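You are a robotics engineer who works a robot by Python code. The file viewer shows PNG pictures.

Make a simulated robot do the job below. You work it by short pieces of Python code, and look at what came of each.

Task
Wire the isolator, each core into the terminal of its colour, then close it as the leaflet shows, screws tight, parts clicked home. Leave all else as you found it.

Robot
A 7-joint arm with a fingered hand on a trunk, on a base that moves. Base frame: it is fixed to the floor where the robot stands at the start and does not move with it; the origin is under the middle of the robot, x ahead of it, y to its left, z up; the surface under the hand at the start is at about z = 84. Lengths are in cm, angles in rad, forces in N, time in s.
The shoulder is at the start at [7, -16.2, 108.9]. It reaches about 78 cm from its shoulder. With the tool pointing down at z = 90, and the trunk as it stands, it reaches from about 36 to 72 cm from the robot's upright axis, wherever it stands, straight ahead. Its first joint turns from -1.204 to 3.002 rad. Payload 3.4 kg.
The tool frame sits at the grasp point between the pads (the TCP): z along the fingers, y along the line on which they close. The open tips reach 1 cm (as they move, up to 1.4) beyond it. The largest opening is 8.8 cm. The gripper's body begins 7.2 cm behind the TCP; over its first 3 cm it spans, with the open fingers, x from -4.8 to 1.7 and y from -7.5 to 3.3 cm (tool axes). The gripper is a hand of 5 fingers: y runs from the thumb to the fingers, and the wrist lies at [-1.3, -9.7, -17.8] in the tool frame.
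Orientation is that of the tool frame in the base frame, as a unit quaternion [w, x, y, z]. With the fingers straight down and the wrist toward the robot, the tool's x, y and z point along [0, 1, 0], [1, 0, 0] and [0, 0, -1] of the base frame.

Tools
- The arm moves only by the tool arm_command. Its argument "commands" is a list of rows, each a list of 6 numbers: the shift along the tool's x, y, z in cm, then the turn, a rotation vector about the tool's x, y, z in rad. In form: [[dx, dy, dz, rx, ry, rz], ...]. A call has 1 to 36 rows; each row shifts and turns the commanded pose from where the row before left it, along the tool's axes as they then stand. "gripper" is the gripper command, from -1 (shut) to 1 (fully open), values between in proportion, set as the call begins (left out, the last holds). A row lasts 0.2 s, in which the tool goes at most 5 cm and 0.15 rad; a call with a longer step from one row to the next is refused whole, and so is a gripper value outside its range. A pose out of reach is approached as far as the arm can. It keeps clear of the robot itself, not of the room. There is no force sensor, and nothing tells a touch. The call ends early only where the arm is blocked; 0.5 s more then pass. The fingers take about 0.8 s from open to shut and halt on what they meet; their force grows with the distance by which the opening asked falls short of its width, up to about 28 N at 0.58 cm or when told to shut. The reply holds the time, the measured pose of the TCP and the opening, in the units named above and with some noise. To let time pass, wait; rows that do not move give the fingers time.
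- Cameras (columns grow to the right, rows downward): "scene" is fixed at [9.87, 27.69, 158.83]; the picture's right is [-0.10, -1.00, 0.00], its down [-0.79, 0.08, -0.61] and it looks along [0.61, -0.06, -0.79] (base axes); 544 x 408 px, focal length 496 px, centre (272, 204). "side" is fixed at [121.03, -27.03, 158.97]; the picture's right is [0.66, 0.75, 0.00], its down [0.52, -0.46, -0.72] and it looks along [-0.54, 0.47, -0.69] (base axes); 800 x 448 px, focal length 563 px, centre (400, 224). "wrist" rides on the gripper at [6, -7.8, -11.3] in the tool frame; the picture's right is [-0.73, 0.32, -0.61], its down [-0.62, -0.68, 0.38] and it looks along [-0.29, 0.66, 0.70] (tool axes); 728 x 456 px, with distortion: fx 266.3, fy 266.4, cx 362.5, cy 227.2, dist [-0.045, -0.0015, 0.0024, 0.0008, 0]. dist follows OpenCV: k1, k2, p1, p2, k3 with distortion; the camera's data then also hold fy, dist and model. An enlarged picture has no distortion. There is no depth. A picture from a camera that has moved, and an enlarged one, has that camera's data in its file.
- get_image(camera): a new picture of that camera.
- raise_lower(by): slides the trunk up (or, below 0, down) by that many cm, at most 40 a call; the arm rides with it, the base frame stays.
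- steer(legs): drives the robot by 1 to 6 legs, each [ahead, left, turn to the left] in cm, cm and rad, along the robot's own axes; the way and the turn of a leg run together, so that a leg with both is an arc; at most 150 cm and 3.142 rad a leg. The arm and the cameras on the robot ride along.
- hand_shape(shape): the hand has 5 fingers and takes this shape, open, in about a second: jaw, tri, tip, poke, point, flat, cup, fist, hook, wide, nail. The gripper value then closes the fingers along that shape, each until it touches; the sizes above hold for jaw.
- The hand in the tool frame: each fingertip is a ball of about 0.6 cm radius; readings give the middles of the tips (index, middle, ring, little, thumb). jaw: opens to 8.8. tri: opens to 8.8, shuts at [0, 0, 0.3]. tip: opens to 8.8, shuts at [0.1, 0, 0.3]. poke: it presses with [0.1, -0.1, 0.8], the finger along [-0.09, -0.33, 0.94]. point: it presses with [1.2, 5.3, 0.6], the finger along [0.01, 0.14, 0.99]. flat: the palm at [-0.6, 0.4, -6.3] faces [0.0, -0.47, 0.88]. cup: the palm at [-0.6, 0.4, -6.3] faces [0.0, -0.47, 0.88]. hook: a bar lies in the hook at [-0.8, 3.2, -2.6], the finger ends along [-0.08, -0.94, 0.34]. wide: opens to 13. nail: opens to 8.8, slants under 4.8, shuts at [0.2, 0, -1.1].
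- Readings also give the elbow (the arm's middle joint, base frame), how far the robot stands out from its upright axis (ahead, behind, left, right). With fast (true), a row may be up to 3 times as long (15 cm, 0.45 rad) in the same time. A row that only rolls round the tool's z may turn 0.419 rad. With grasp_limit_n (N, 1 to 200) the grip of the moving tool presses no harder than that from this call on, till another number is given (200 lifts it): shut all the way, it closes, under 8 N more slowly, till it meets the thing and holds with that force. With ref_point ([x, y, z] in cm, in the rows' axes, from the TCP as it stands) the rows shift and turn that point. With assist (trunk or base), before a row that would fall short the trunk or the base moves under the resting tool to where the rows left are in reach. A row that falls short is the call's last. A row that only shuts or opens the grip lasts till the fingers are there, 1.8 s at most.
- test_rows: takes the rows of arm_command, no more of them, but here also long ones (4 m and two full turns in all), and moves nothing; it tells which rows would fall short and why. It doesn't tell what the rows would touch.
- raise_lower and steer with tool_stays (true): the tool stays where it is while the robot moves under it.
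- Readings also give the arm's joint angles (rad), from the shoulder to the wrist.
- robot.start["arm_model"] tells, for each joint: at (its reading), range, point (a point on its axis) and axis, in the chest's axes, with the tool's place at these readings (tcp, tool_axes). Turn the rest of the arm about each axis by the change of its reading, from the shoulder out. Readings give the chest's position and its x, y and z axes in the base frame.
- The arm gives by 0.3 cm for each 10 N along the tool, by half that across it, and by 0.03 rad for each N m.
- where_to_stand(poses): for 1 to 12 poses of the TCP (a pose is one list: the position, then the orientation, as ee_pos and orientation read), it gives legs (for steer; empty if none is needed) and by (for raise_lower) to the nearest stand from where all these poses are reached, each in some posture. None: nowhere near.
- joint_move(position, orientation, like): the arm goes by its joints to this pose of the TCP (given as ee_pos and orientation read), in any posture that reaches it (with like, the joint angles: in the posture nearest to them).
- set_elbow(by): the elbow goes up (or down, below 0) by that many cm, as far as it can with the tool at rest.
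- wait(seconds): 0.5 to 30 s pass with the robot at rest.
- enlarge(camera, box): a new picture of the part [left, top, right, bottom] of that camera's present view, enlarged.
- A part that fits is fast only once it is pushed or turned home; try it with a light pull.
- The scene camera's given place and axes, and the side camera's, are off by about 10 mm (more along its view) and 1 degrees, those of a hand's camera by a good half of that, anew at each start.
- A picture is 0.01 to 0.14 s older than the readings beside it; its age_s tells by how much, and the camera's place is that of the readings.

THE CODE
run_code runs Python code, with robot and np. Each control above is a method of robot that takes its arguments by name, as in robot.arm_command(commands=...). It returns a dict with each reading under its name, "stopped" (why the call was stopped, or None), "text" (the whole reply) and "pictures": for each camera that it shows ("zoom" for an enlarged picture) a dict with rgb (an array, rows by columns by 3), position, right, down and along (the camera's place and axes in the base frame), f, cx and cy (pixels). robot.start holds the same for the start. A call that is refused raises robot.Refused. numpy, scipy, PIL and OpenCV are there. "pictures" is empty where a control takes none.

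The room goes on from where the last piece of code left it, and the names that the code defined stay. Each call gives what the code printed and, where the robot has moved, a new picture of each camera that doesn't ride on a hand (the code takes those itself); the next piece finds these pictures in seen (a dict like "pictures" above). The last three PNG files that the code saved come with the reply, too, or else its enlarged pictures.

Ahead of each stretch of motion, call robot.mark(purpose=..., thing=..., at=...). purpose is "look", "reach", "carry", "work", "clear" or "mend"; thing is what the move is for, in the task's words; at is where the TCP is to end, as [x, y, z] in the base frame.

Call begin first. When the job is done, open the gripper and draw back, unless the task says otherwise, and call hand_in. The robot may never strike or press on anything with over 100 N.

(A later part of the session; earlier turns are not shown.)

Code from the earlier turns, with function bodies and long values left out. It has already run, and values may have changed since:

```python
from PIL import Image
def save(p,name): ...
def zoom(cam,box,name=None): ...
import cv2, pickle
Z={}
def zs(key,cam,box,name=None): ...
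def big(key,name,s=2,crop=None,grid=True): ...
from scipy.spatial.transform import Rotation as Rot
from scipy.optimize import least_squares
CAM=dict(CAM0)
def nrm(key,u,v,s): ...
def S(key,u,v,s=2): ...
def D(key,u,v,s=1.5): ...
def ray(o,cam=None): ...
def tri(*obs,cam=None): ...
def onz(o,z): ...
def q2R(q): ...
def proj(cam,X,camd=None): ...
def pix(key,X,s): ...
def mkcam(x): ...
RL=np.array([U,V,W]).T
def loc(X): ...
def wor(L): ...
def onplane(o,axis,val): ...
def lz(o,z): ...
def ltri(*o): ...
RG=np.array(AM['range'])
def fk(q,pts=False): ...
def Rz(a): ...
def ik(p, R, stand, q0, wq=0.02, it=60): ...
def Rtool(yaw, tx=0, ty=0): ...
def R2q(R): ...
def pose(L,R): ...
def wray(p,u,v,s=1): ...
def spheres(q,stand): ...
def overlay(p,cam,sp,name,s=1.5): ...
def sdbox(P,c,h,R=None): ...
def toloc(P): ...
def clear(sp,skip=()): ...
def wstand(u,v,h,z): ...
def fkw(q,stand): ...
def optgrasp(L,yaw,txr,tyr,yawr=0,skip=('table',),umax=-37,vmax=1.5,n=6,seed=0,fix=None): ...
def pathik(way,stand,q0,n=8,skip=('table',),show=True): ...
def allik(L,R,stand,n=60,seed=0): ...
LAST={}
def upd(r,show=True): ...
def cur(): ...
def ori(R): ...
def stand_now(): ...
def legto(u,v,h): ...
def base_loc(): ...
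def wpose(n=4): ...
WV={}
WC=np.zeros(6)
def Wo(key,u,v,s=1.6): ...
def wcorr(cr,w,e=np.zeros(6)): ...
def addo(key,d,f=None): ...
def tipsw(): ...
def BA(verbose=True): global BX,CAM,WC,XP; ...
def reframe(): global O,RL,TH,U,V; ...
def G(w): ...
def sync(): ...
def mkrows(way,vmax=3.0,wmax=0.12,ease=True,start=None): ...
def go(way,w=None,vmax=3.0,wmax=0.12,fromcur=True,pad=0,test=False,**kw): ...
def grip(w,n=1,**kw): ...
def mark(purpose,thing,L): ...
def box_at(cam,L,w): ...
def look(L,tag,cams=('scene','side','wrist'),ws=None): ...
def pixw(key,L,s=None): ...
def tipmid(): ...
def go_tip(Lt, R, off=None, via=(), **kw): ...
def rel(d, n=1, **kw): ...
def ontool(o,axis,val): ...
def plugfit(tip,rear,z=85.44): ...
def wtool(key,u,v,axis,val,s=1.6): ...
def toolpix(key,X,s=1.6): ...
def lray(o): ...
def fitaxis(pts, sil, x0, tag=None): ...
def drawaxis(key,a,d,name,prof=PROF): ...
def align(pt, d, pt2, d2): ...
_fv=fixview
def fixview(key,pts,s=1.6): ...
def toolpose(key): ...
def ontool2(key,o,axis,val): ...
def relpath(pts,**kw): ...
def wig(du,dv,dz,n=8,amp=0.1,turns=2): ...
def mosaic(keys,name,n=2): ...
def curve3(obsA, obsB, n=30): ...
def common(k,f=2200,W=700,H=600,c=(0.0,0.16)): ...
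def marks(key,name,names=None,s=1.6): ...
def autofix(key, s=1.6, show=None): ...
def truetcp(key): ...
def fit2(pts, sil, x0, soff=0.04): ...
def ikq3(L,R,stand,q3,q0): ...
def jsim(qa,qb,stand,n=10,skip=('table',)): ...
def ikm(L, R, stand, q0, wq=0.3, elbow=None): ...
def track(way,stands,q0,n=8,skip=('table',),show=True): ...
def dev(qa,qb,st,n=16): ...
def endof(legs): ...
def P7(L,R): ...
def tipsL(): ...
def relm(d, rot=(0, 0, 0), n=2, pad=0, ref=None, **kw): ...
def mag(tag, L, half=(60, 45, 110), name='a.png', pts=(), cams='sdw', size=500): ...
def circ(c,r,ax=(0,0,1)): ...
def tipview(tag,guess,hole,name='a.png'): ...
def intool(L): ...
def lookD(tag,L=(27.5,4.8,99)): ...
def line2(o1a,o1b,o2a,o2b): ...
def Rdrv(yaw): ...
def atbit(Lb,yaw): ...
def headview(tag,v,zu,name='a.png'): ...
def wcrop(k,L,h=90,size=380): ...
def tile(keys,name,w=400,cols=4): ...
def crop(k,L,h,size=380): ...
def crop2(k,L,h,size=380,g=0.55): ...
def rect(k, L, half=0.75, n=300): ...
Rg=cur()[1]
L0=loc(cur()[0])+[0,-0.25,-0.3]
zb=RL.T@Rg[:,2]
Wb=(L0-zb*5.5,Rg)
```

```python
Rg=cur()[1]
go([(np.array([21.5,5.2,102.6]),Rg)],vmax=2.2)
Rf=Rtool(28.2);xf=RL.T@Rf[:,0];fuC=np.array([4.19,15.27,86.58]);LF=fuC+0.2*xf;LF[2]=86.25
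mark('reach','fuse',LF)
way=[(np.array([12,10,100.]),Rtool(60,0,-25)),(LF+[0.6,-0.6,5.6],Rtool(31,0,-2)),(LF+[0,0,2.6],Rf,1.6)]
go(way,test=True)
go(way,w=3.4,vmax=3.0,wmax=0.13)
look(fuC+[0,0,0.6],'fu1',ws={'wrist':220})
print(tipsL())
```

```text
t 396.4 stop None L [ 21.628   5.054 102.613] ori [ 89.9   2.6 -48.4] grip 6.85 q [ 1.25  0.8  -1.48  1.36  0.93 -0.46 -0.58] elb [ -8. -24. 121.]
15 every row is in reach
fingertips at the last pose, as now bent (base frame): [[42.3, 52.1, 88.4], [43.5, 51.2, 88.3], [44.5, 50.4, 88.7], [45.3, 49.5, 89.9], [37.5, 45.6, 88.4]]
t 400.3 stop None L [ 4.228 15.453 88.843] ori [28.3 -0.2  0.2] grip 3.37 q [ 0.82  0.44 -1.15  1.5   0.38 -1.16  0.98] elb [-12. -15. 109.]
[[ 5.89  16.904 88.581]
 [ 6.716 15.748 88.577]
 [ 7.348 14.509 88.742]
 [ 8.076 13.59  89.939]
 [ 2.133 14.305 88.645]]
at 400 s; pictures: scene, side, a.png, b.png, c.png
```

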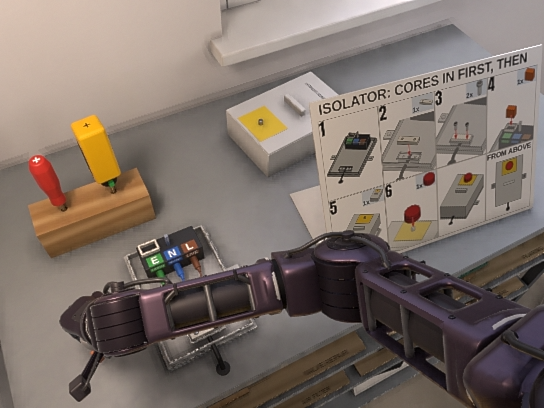

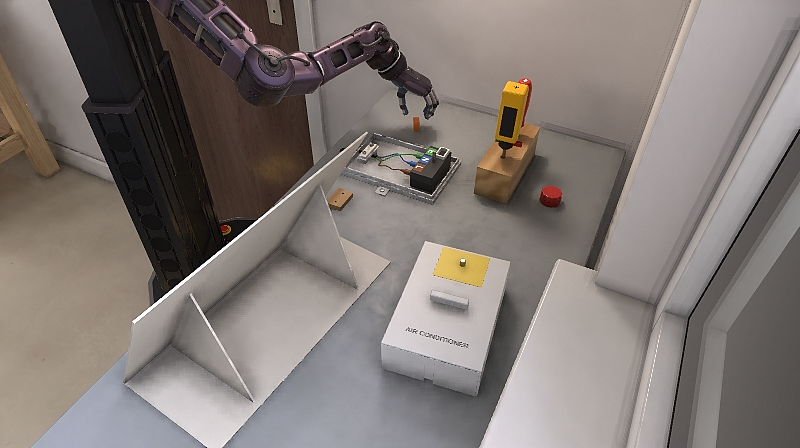

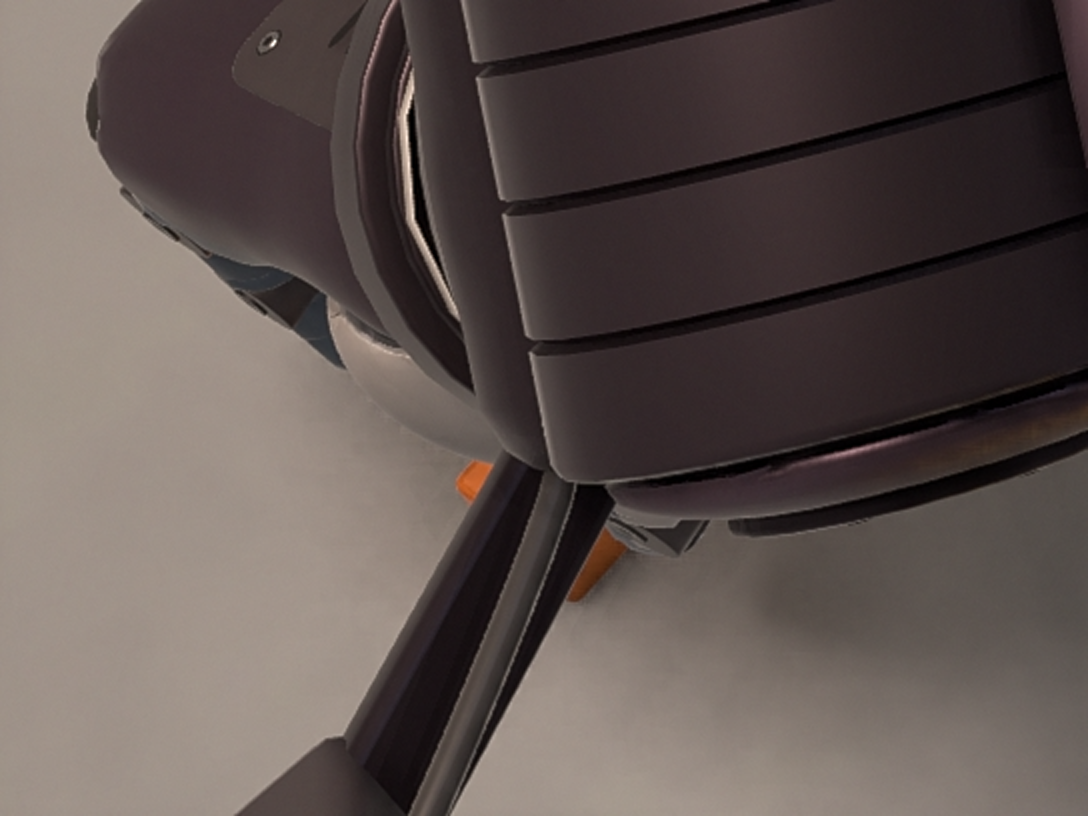

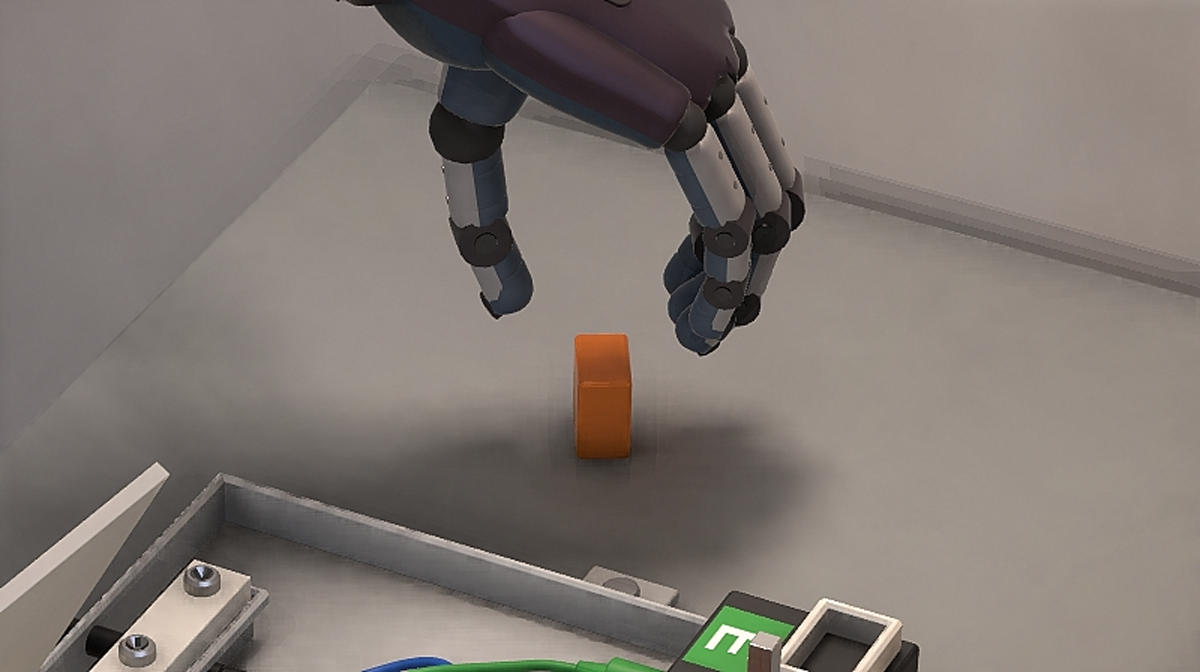

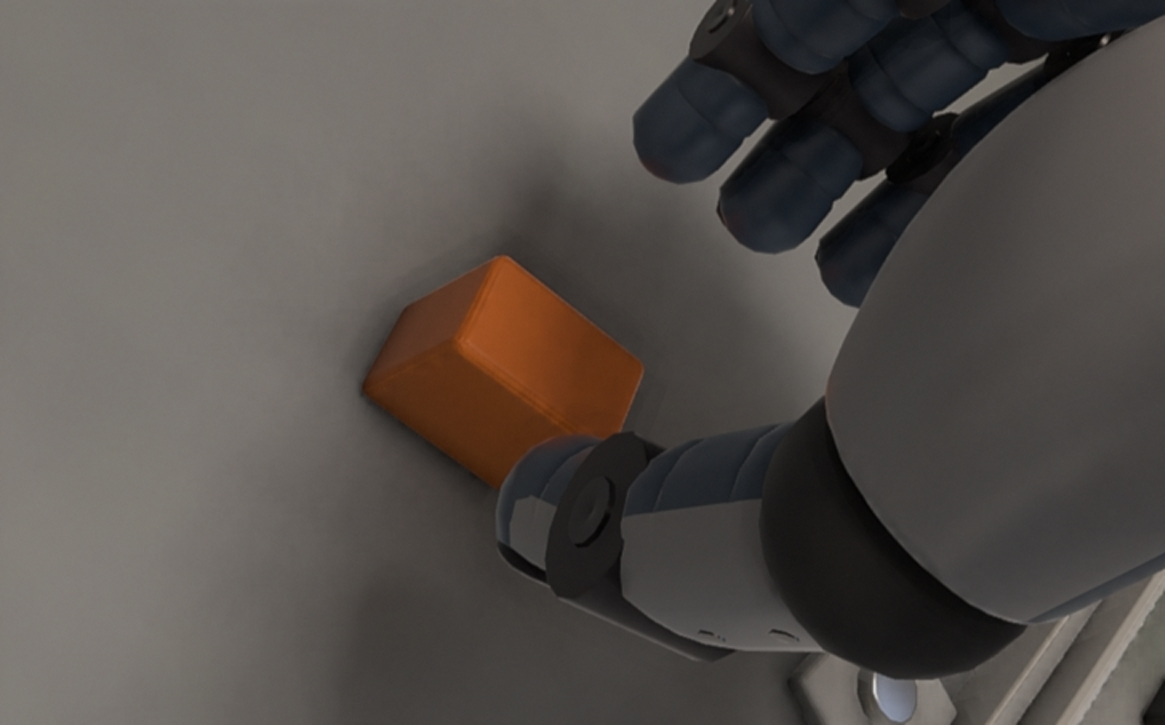

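```python
from scipy.spatial import ConvexHull
def camof(k): return Z[k]['cam'] if Z[k]['cam']!='wrist' else Wo(k,0,0)[0]
def projk(k,P,camd=None):
    c,Rc=camd or CAM[camof(k)];Pw=np.atleast_2d(P)@RL.T+wor([0,0,0]);v=(Pw-c)@Rc;return v[:,:2]/v[:,2:]*Z[k]['f']+[Z[k]['cx'],Z[k]['cy']]
sph=np.array([[np.cos(a)*np.cos(b),np.sin(a)*np.cos(b),np.sin(b)] for a in np.linspace(0,2*np.pi,16,endpoint=False) for b in np.linspace(-np.pi/2,np.pi/2,7)])
def rbox(c,Rm,dims,r=0.12):
    h=np.array(dims)/2-r;C=np.array([[i,j,k] for i in(-1,1) for j in(-1,1) for k in(-1,1)])*h
    return (C[:,None]+sph[None]*r).reshape(-1,3)@Rm.T+c
def hulld(uv,pts):
    eq=ConvexHull(uv).equations;return (pts@eq[:,:2].T+eq[:,2]).max(1)
def ocont(k,kind='orange',near=None):
    im=np.asarray(Z[k]['rgb']).astype(np.float32);im=cv2.resize(im,None,fx=2,fy=2,interpolation=cv2.INTER_CUBIC)
    sc=(im[...,0]-im[...,2])/(im.sum(2)+30) if kind=='orange' else (im[...,0]-im[...,1])/(im.sum(2)+30)
    m=(sc>(0.27 if kind=='orange' else 0.22)).astype(np.uint8);m=cv2.morphologyEx(m,cv2.MORPH_OPEN,np.ones((3,3)))
    n,lb,st,ce=cv2.connectedComponentsWithStats(m);u=projk(k,near)[0]*2
    ii=[i for i in range(1,n) if st[i,4]>150];i=min(ii,key=lambda i:np.linalg.norm(ce[i]-u))
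    c=max(cv2.findContours((lb==i).astype(np.uint8),cv2.RETR_EXTERNAL,cv2.CHAIN_APPROX_NONE)[0],key=len)[:,0]
    return (c[::2]+0.5)/2
def Reul(a): return Rot.from_euler('zyx',a,degrees=True).as_matrix()
def overlay(k,sets,name,L,half,size=500):
    im=np.asarray(Z[k]['rgb']).astype(np.uint8);u,v=projk(k,L)[0];m=size/(2*half)
    M=np.array([[m,0,(0.5-(u-half))*m-0.5],[0,m,(0.5-(v-half))*m-0.5]]);o=cv2.warpAffine(im,M,(size,size),flags=cv2.INTER_CUBIC).astype(float)
    o=(np.clip(o/np.percentile(o,99.8),0,1)**0.8*255).astype(np.uint8)
    for P,col,hull in sets:
        uv=projk(k,P)
        if hull: uv=uv[ConvexHull(uv).vertices]
        cv2.polylines(o,[np.round(((uv-[u-half,v-half])*m-0.5)*8).astype(np.int32)],bool(hull),col,1,cv2.LINE_AA,3)
    if name: Image.fromarray(o).save(name)
    return o
c0=fuC-[0,0,1.13];C={k:ocont(k,near=c0) for k in ('fu0_s','fu0_d')}
def res(x): 
    P=rbox([x[0],x[1],84.32+x[5]/2],Reul([x[2],0,0]),x[3:6]);return np.concatenate([hulld(projk(k,P),c) for k,c in C.items()])
s=least_squares(res,[4.19,15.27,28,1.33,2.3,2.25],loss='soft_l1');print(s.x,np.std(s.fun));FD=s.x[3:6];FC=np.array([s.x[0],s.x[1],84.32+s.x[5]/2]);FY=s.x[2]
Pf=rbox(FC,Reul([FY,0,0]),FD)
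# wrist view: how far is the true hand from its reading
k='fu1_w';cw=ocont(k,near=FC);vid=camof(k);base=wcorr(WV[vid],WC)
def res2(e):
    d=hulld(projk(k,Pf,(base[0]+RL@e,base[1])),cw);return np.r_[d,e/0.15]
s=least_squares(res2,np.zeros(3),loss='cauchy',f_scale=0.7);print('hand offset',s.x);CAM[vid]=(base[0]+RL@s.x,base[1])
T=tipsL()+s.x
balls=[(t+sph*0.6,(0,255,255),1) for t in T[[0,1,2,4]]]
Image.fromarray(np.hstack([overlay('fu0_s',[(Pf,(0,255,0),1)],None,FC,90),overlay('fu1_d',[(Pf,(0,255,0),1)]+balls,None,FC+[0,0,1.5],110),overlay(k,[(Pf,(0,255,0),1)]+balls,None,FC+[0,0,1.5],190)])).save('a.png')
print((T-FC)@Reul([FY,0,0]))
```

```text
[ 4.244 15.301 27.716  1.344  2.252  2.319] 1.3813553962931637
hand offset [ 0.074 -0.156 -0.124]
[[ 2.196  0.481  2.978]
 [ 2.389 -0.927  2.974]
 [ 2.372 -2.318  3.139]
 [ 2.59  -3.469  4.336]
 [-2.339 -0.073  3.042]]
at 400 s; pictures: a.png
```

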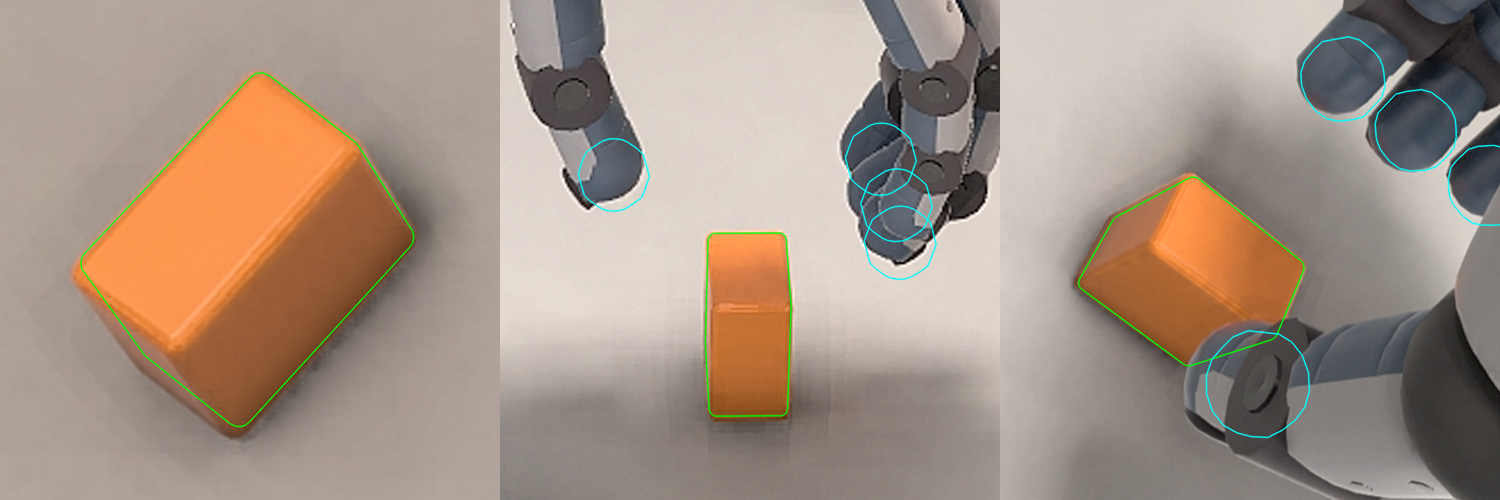

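```python
def ocont(k,kind='orange',near=None,th=None):
    im=np.asarray(Z[k]['rgb']).astype(np.float32);im=cv2.resize(im,None,fx=2,fy=2,interpolation=cv2.INTER_CUBIC)
    sc=(im[...,0]-im[...,2])/(im.sum(2)+30) if kind=='orange' else (im[...,0]-im[...,1])/(im.sum(2)+30)
    m=(sc>(th or (0.17 if kind=='orange' else 0.18))).astype(np.uint8);m=cv2.morphologyEx(m,cv2.MORPH_OPEN,np.ones((3,3)))
    n,lb,st,ce=cv2.connectedComponentsWithStats(m);u=projk(k,near)[0]*2
    ii=[i for i in range(1,n) if st[i,4]>150];i=min(ii,key=lambda i:np.linalg.norm(ce[i]-u))
    c=max(cv2.findContours((lb==i).astype(np.uint8),cv2.RETR_EXTERNAL,cv2.CHAIN_APPROX_NONE)[0],key=len)[:,0]
    return (c[::2]+0.5)/2
C={k:ocont(k,near=c0,th=0.15) for k in ('fu0_s','fu0_d')}
s=least_squares(res,[4.19,15.27,28,1.33,2.3,2.25],loss='soft_l1');print(s.x,np.std(s.fun));FD=s.x[3:6];FC=np.array([s.x[0],s.x[1],84.32+s.x[5]/2]);FY=s.x[2]
Pf=rbox(FC,Reul([FY,0,0]),FD)
cw=ocont(k,near=FC,th=0.14)
s=least_squares(res2,np.zeros(3),loss='cauchy',f_scale=0.7);print('hand offset',s.x);CAM[vid]=(base[0]+RL@s.x,base[1])
T=tipsL()+s.x
balls=[(t+sph*0.6,(0,255,255),1) for t in T[[0,1,2,4]]]
Image.fromarray(np.hstack([overlay('fu0_s',[(Pf,(0,255,0),1)],None,FC,90),overlay('fu1_d',[(Pf,(0,255,0),1)]+balls,None,FC+[0,0,1.5],110),overlay(k,[(Pf,(0,255,0),1)]+balls,None,FC+[0,0,1.5],190)])).save('a.png')
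print((T-FC)@Reul([FY,0,0]))
```

```text
[ 4.226 15.335 27.848  1.406  2.377  2.299] 0.6335460551981512
hand offset [ 0.074 -0.136 -0.151]
[[ 2.205  0.456  2.96 ]
 [ 2.396 -0.953  2.956]
 [ 2.376 -2.344  3.121]
 [ 2.59  -3.496  4.318]
 [-2.331 -0.088  3.024]]
at 400 s; pictures: a.png
```

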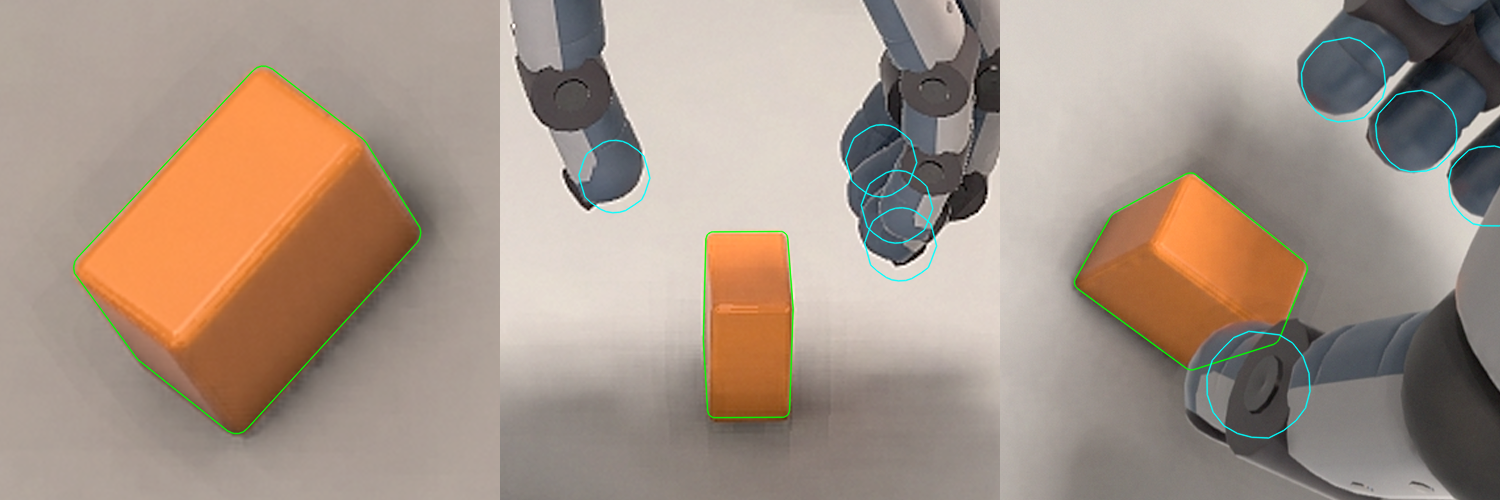

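```python
ey=Reul([FY,0,0])[:,1]
d=0.2*ey+[0,0,-2.56]
relpath([d*[0.6,0.6,0.2],d*[1,1,0.55],d*[1,1,0.85],d])
grip(0.6,n=1,grasp_limit_n=5)
print(LAST['fingertips'])
look(FC+[0,0,0.6],'fu2',cams=('side','wrist'),ws={'wrist':180})
```

```text
t 401.4 stop None L [ 3.875 15.673 86.303] ori [28.3 -0.2  0.2] grip 3.37 q [ 0.78  0.41 -1.16  1.43  0.34 -1.09  0.99] elb [-12. -14. 108.]
t 402.6 stop None L [ 3.903 15.662 86.283] ori [28.3 -0.2  0.1] grip 1.13 q [ 0.78  0.41 -1.16  1.43  0.34 -1.09  0.99] elb [-12. -14. 108.]
tips [[4.64, 16.62, 85.94], [2.91, 15.02, 86.07]] [0.49, 1.1, 0.35] [-0.1, -1.18, 0.21]
[[0.49, 1.1, 0.35], [-0.9, 1.16, 0.28], [-2.26, 0.67, 0.14], [-3.51, 0.86, -1.0], [-0.1, -1.18, 0.21]]
at 403 s; pictures: scene, side, a.png, b.png
```

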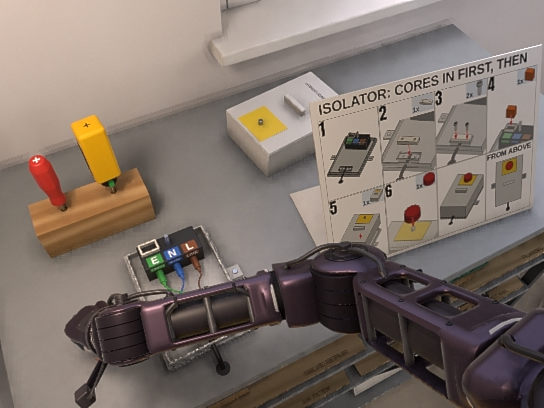

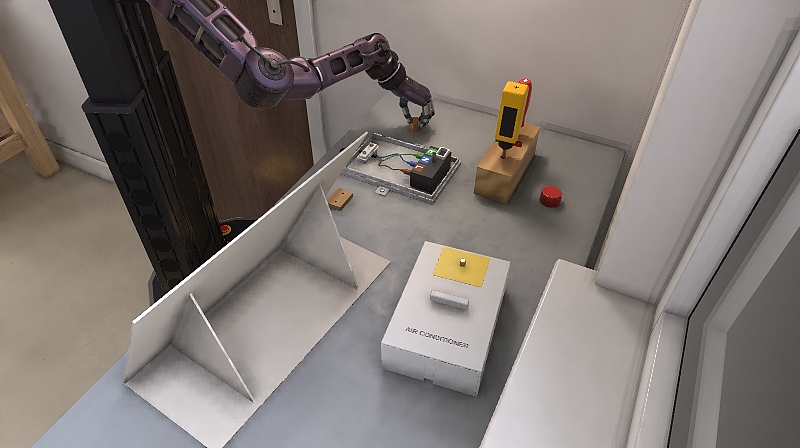

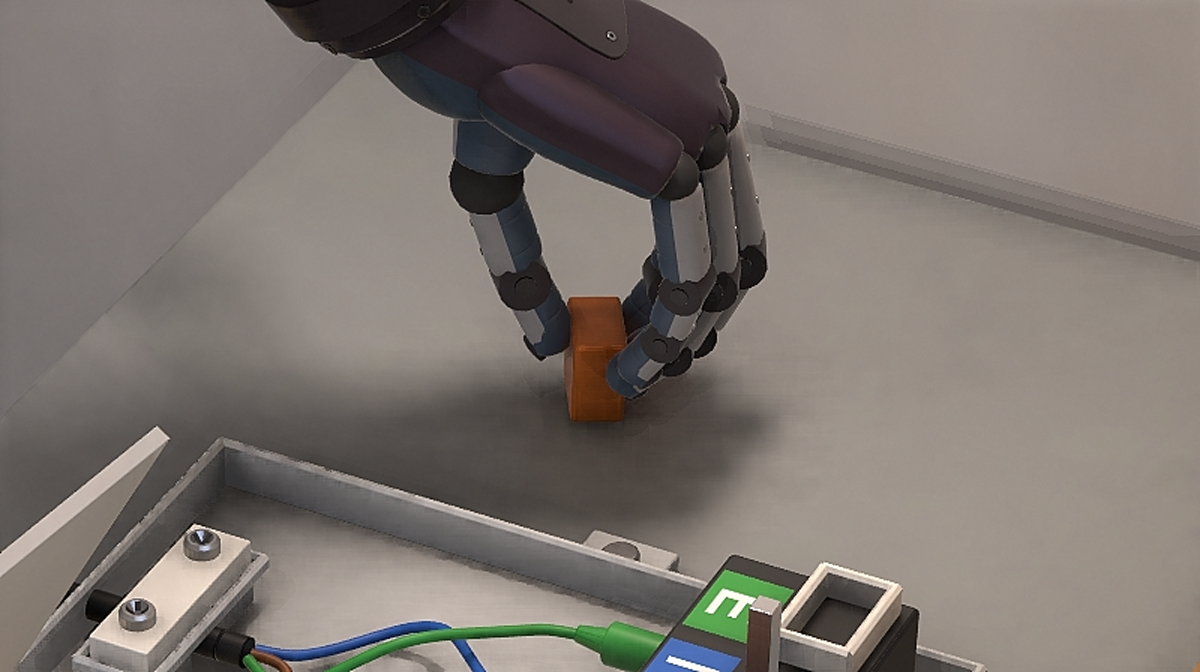

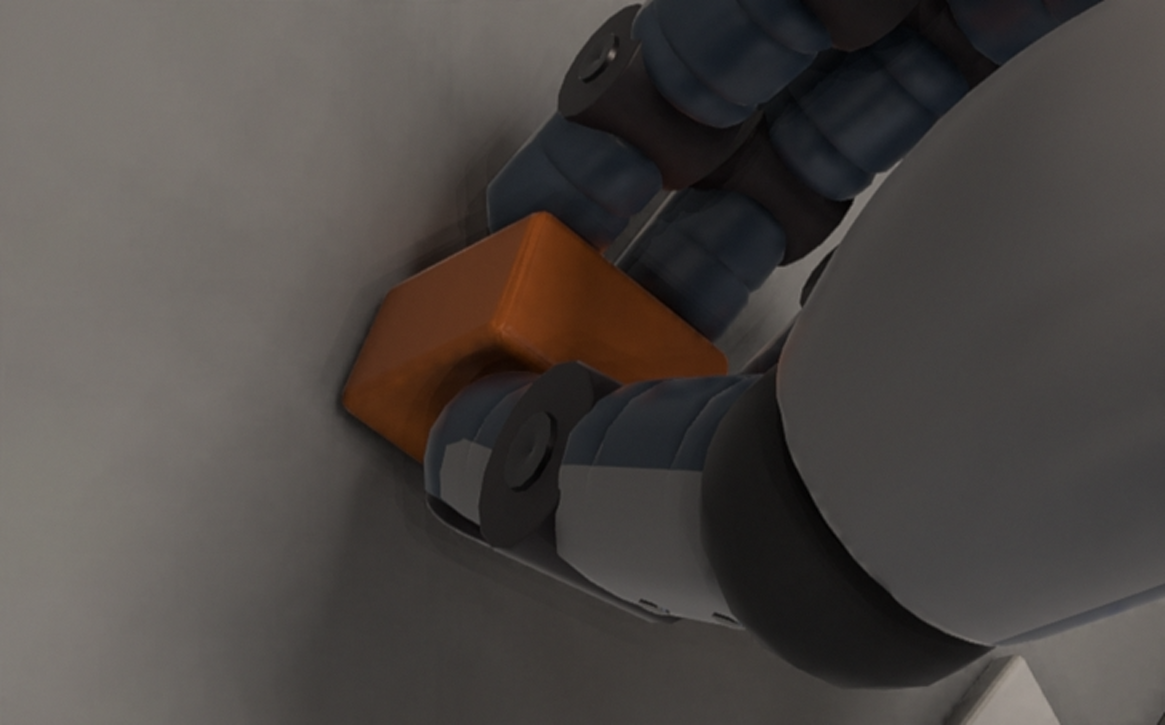

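```python
HC=np.array([15.955,3.075,89.49])
p,R=cur();Lp=loc(p)
# fuse centre in the tool (it shifted about 0.15 toward the thumb)
fT=np.array([-0.25,0.0,0.9])
Rh=Rtool(0.4);Lh=HC+[0,0,0.9+1.15]-RL.T@Rh@fT;print(Lh)
mark('carry','fuse',Lh-[0,0,1.6])
way=[(Lp+[0.1,-0.1,2.5],R,1.3),(np.array([8,11.3,92.6]),Rtool(19)),(Lh+[-1.2,1.2,0.9],Rtool(3)),(Lh,Rh,1.0)]
go(way,vmax=2.6,pad=2,grasp_limit_n=15)
print(LAST['fingertips'])
look(HC+[0,0,1.0],'fu3',ws={'wrist':200})
```

```text
[15.953  3.325 92.44 ]
t 405.4 stop None L [16.039  3.166 92.393] ori [ 0.4  0.1 -0.1] grip 1.08 q [ 0.9   0.57 -1.01  1.3   0.43 -1.23  1.1 ] elb [-10. -19. 112.]
[[0.49, 1.1, 0.35], [-0.98, 1.12, 0.29], [-2.29, 0.57, -0.01], [-3.45, 0.82, -0.96], [0.13, -1.03, 0.15]]
at 405 s; pictures: scene, side, a.png, b.png, c.png
```

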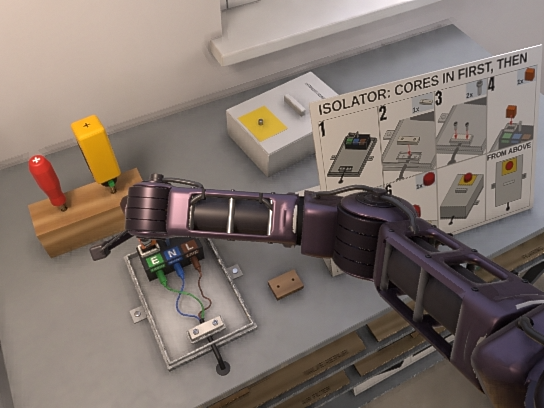

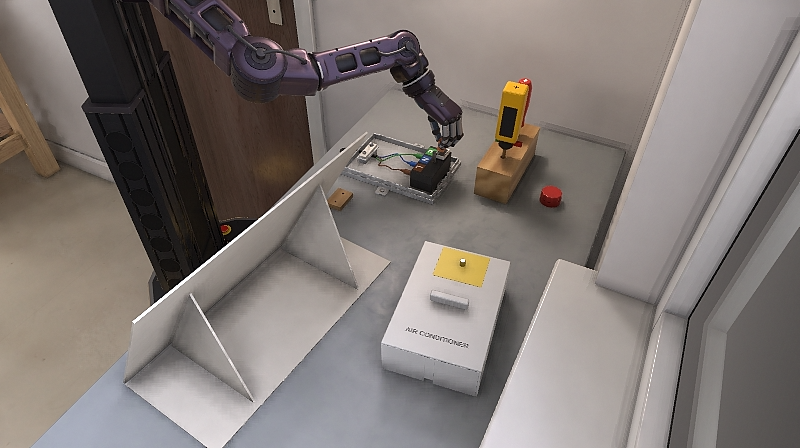

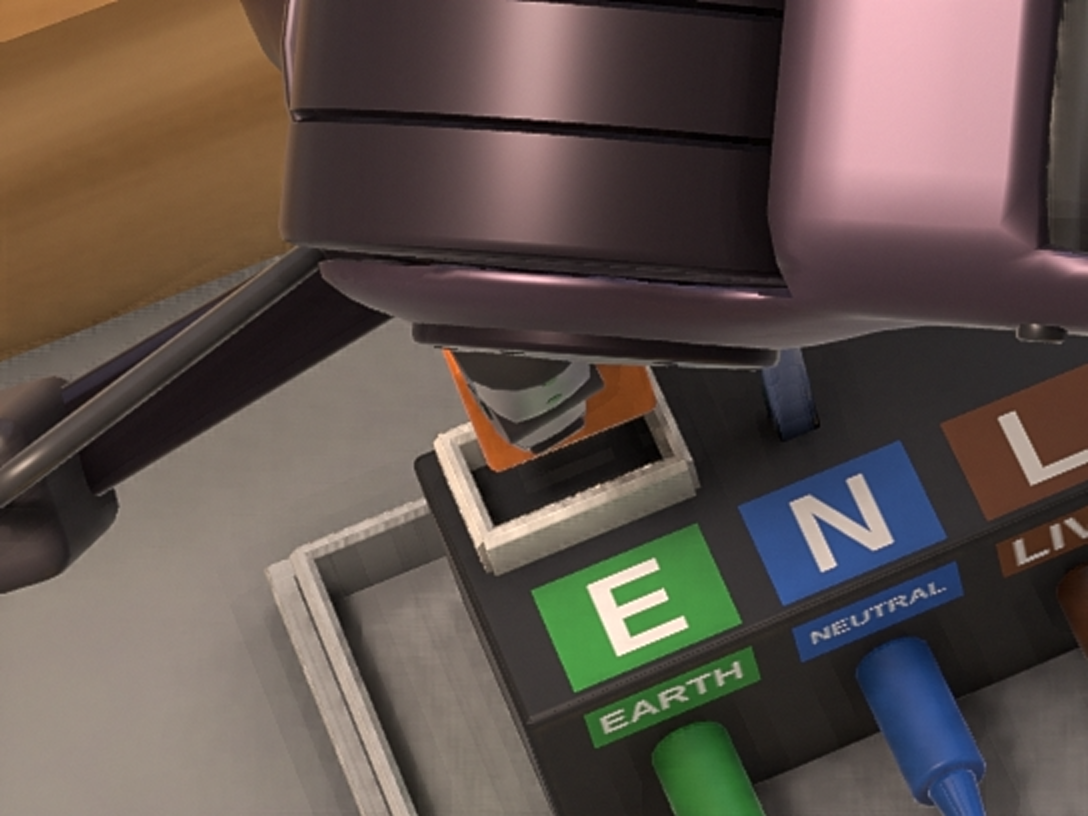

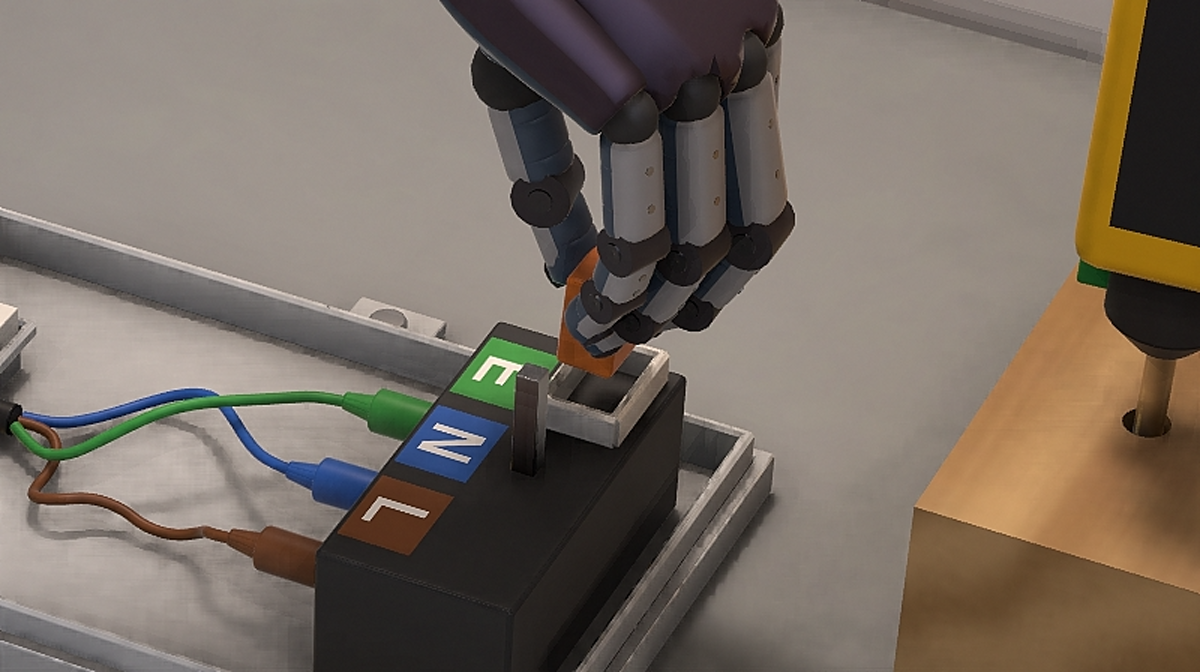

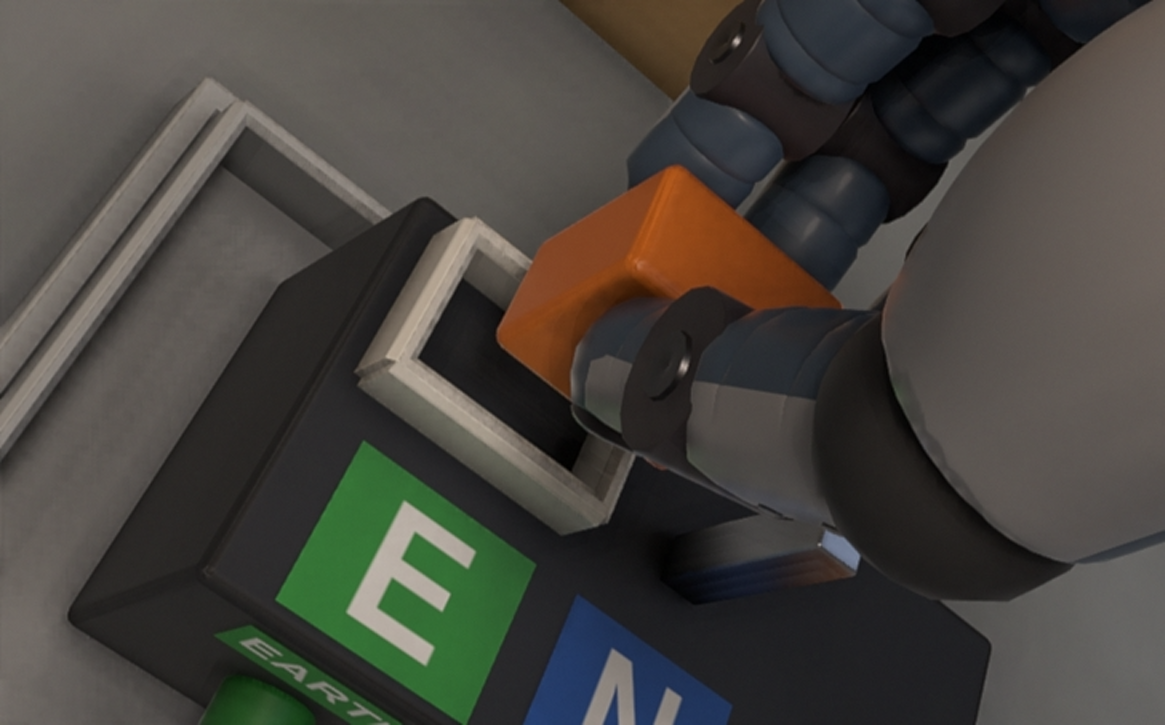

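```python
XP['E_TL']=wor([14.465,4.18,88.8]);XP['E_TR']=wor([14.47,1.8,88.8])
_fv('fu3_w',{'E_TL':(366,442),'E_TR':(536,565),'E_BL':(276,600),'N_TL':(578,595),'N_TR':(732,706),'spindle':(841,551)},1.6)
def oall(k,near,th=0.15,rad=150):
    im=np.asarray(Z[k]['rgb']).astype(np.float32);im=cv2.resize(im,None,fx=2,fy=2,interpolation=cv2.INTER_CUBIC)
    sc=(im[...,0]-im[...,2])/(im.sum(2)+30);m=cv2.morphologyEx((sc>th).astype(np.uint8),cv2.MORPH_OPEN,np.ones((3,3)))
    cs=[c[:,0] for c in cv2.findContours(m,cv2.RETR_EXTERNAL,cv2.CHAIN_APPROX_NONE)[0] if len(c)>12]
    return (np.vstack(cs)[::2]+0.5)/2
def fitfuse(tag,c0,cams='sdw',th={'s':0.19,'d':0.17,'w':0.16}):
    x=np.r_[c0,0,0,0];ks=[tag+'_'+c for c in cams];C={k:oall(k,c0,th[k[-1]]) for k in ks}
    for lim in (14,6,3,2):
        P=rbox(x[:3],Reul(x[3:]),FD);sel={k:C[k][np.abs(hulld(projk(k,P),C[k]))<lim] for k in ks}
        def res(x):
            P=rbox(x[:3],Reul(x[3:]),FD);d=np.concatenate([hulld(projk(k,P),c) for k,c in sel.items() if len(c)]);return np.r_[d,x[3:]/3]
        x=least_squares(res,x,loss='cauchy',f_scale=lim/4,x_scale=[.1,.1,.1,3,3,3]).x
    print('fuse',x.round(2),{k:len(v) for k,v in sel.items()});P=rbox(x[:3],Reul(x[3:]),FD)
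    hb=np.array([[14.98,1.58,89.49],[16.93,1.58,89.49],[16.93,4.57,89.49],[14.98,4.57,89.49],[14.98,1.58,89.49]])
    Image.fromarray(np.hstack([overlay(k,[(P,(0,255,0),1),(hb,(255,0,255),0)],None,x[:3]-[0,0,0.6],{'s':90,'d':70,'w':190}[k[-1]]) for k in ks])).save('a.png')
    return x
xf_=fitfuse('fu3',np.array([16.0,2.95,91.5]))
```

```text
view fix [-0.085 -0.051  0.005] res [-1.1  1.6 -0.2  1.5  1.7  2.1 -0.3  1.2 -1.6  1.6  1.3 -7.3]
fuse [16.11  2.93 91.6   0.    7.74  0.3 ] {'fu3_s': 182, 'fu3_d': 112, 'fu3_w': 300}
at 405 s; pictures: a.png
```

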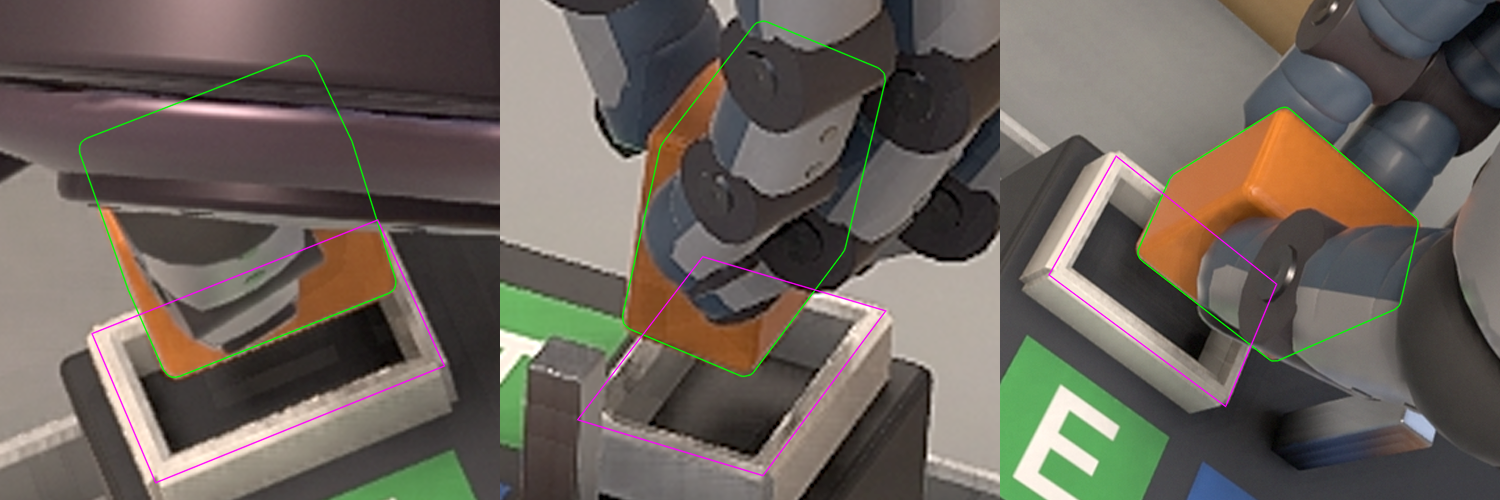

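```python
def fv2(key,d,s=1.6,sp=0.2,sr=0.004):
    obs={n:Wo(key,*a,s) for n,a in d.items()};vid=list(obs.values())[0][0]
    def res(e):
        cam={vid:wcorr(WV[vid],WC,e)};r=list(e[:3]/sp)+list(e[3:]/sr)
        for n,o in obs.items(): r+=list((proj(vid,XP[n],cam)-o[1])/0.001)
        return np.array(r)
    s_=least_squares(res,np.zeros(6));CAM[vid]=wcorr(WV[vid],WC,s_.x);print('view fix',RL.T@s_.x[:3],np.degrees(s_.x[3:]),'res',s_.fun[6:].round(1))
pts={'E_TL':(366,442),'E_TR':(536,565),'E_BL':(276,600),'N_TL':(578,595),'N_TR':(732,706)}
fv2('fu3_w',pts)
print(pixw('fu3_w',loc(XP['spindle'])), ltri(S('ho0_s',754,267),D('ho0_d',532,327)))
mag('fu3',np.array([15.5,0,91.4]),half=(60,40,90),name='b.png',pts=[(loc(XP['spindle']),(255,0,0))])
xf_=fitfuse('fu3',np.array([16.0,2.95,91.5]))
print(lz(Wo('fu3_w',841,551),91.4))
```

```text
view fix [-0.096 -0.119 -0.076] [-0.041  0.085  0.08 ] res [-1.4 -0.4  0.2 -0.1  1.2  0.5  0.3 -0.4 -0.4  0.3]
[845. 536.] (array([15.473, -0.013, 91.443]), np.float64(0.007))
fuse [16.05  2.92 91.61 -0.29  5.4  -0.09] {'fu3_s': 185, 'fu3_d': 141, 'fu3_w': 306}
[15.333 -0.037 91.4  ]
at 405 s; pictures: b.png, a.png
```

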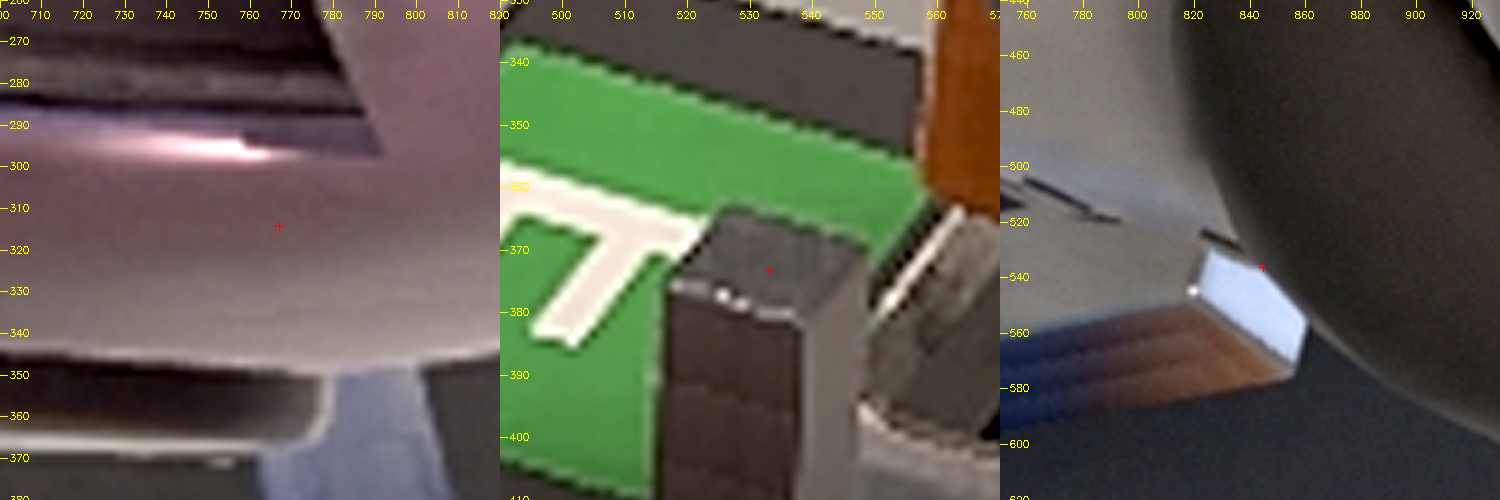

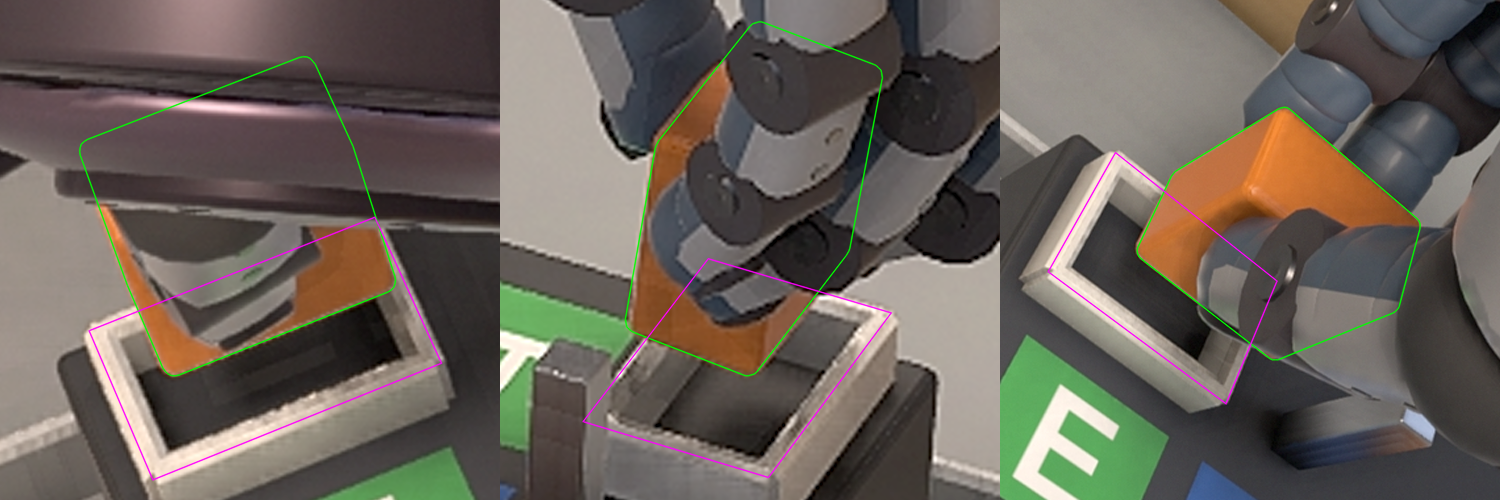

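```python
A=[ltri(S('ho0_s',*a),D('ho0_d',*b)) for a,b in (((424,388),(668,307)),((629,309),(617,376)),((471,495),(592,286)))];print(A)
HC=(A[1][0]+A[2][0])/2;print(HC)
HC=np.array([15.96,3.08,89.49])
tgt=HC+[0,0,1.15+0.2]
relm(tgt-xf_[:3],rot=(0,-4.8,0.2),n=3,pad=1,ref=xf_[:3])
look(HC+[0,0,1.0],'fu4',ws={'wrist':200})
print(LAST['fingertips'])
autofix('fu4_w')
xf_=fitfuse('fu4',tgt)
```

```text
[(array([16.973,  4.56 , 89.527]), np.float64(0.006)), (array([16.964,  1.601, 89.502]), np.float64(0.006)), (array([15.049,  4.546, 89.492]), np.float64(0.001))]
[16.006  3.074 89.497]
t 406.6 stop None L [15.919  3.453 91.703] ori [ 0.4 -4.8 -0.1] grip 1.08 q [ 0.86  0.57 -1.03  1.34  0.31 -1.2   1.18] elb [-10. -19. 111.]
[[0.49, 1.1, 0.35], [-0.91, 1.16, 0.19], [-2.29, 0.57, -0.01], [-3.45, 0.82, -0.96], [0.13, -1.03, 0.15]]
{'N_TL': (np.float64(555.5), np.float64(622.5))} view fix [ 0.027 -0.095  0.075] res [0.8 0.1]
fuse [16.05  3.19 90.86 -0.03  4.11  0.78] {'fu4_s': 0, 'fu4_d': 119, 'fu4_w': 270}
at 407 s; pictures: scene, side, b.png, c.png, a.png
```

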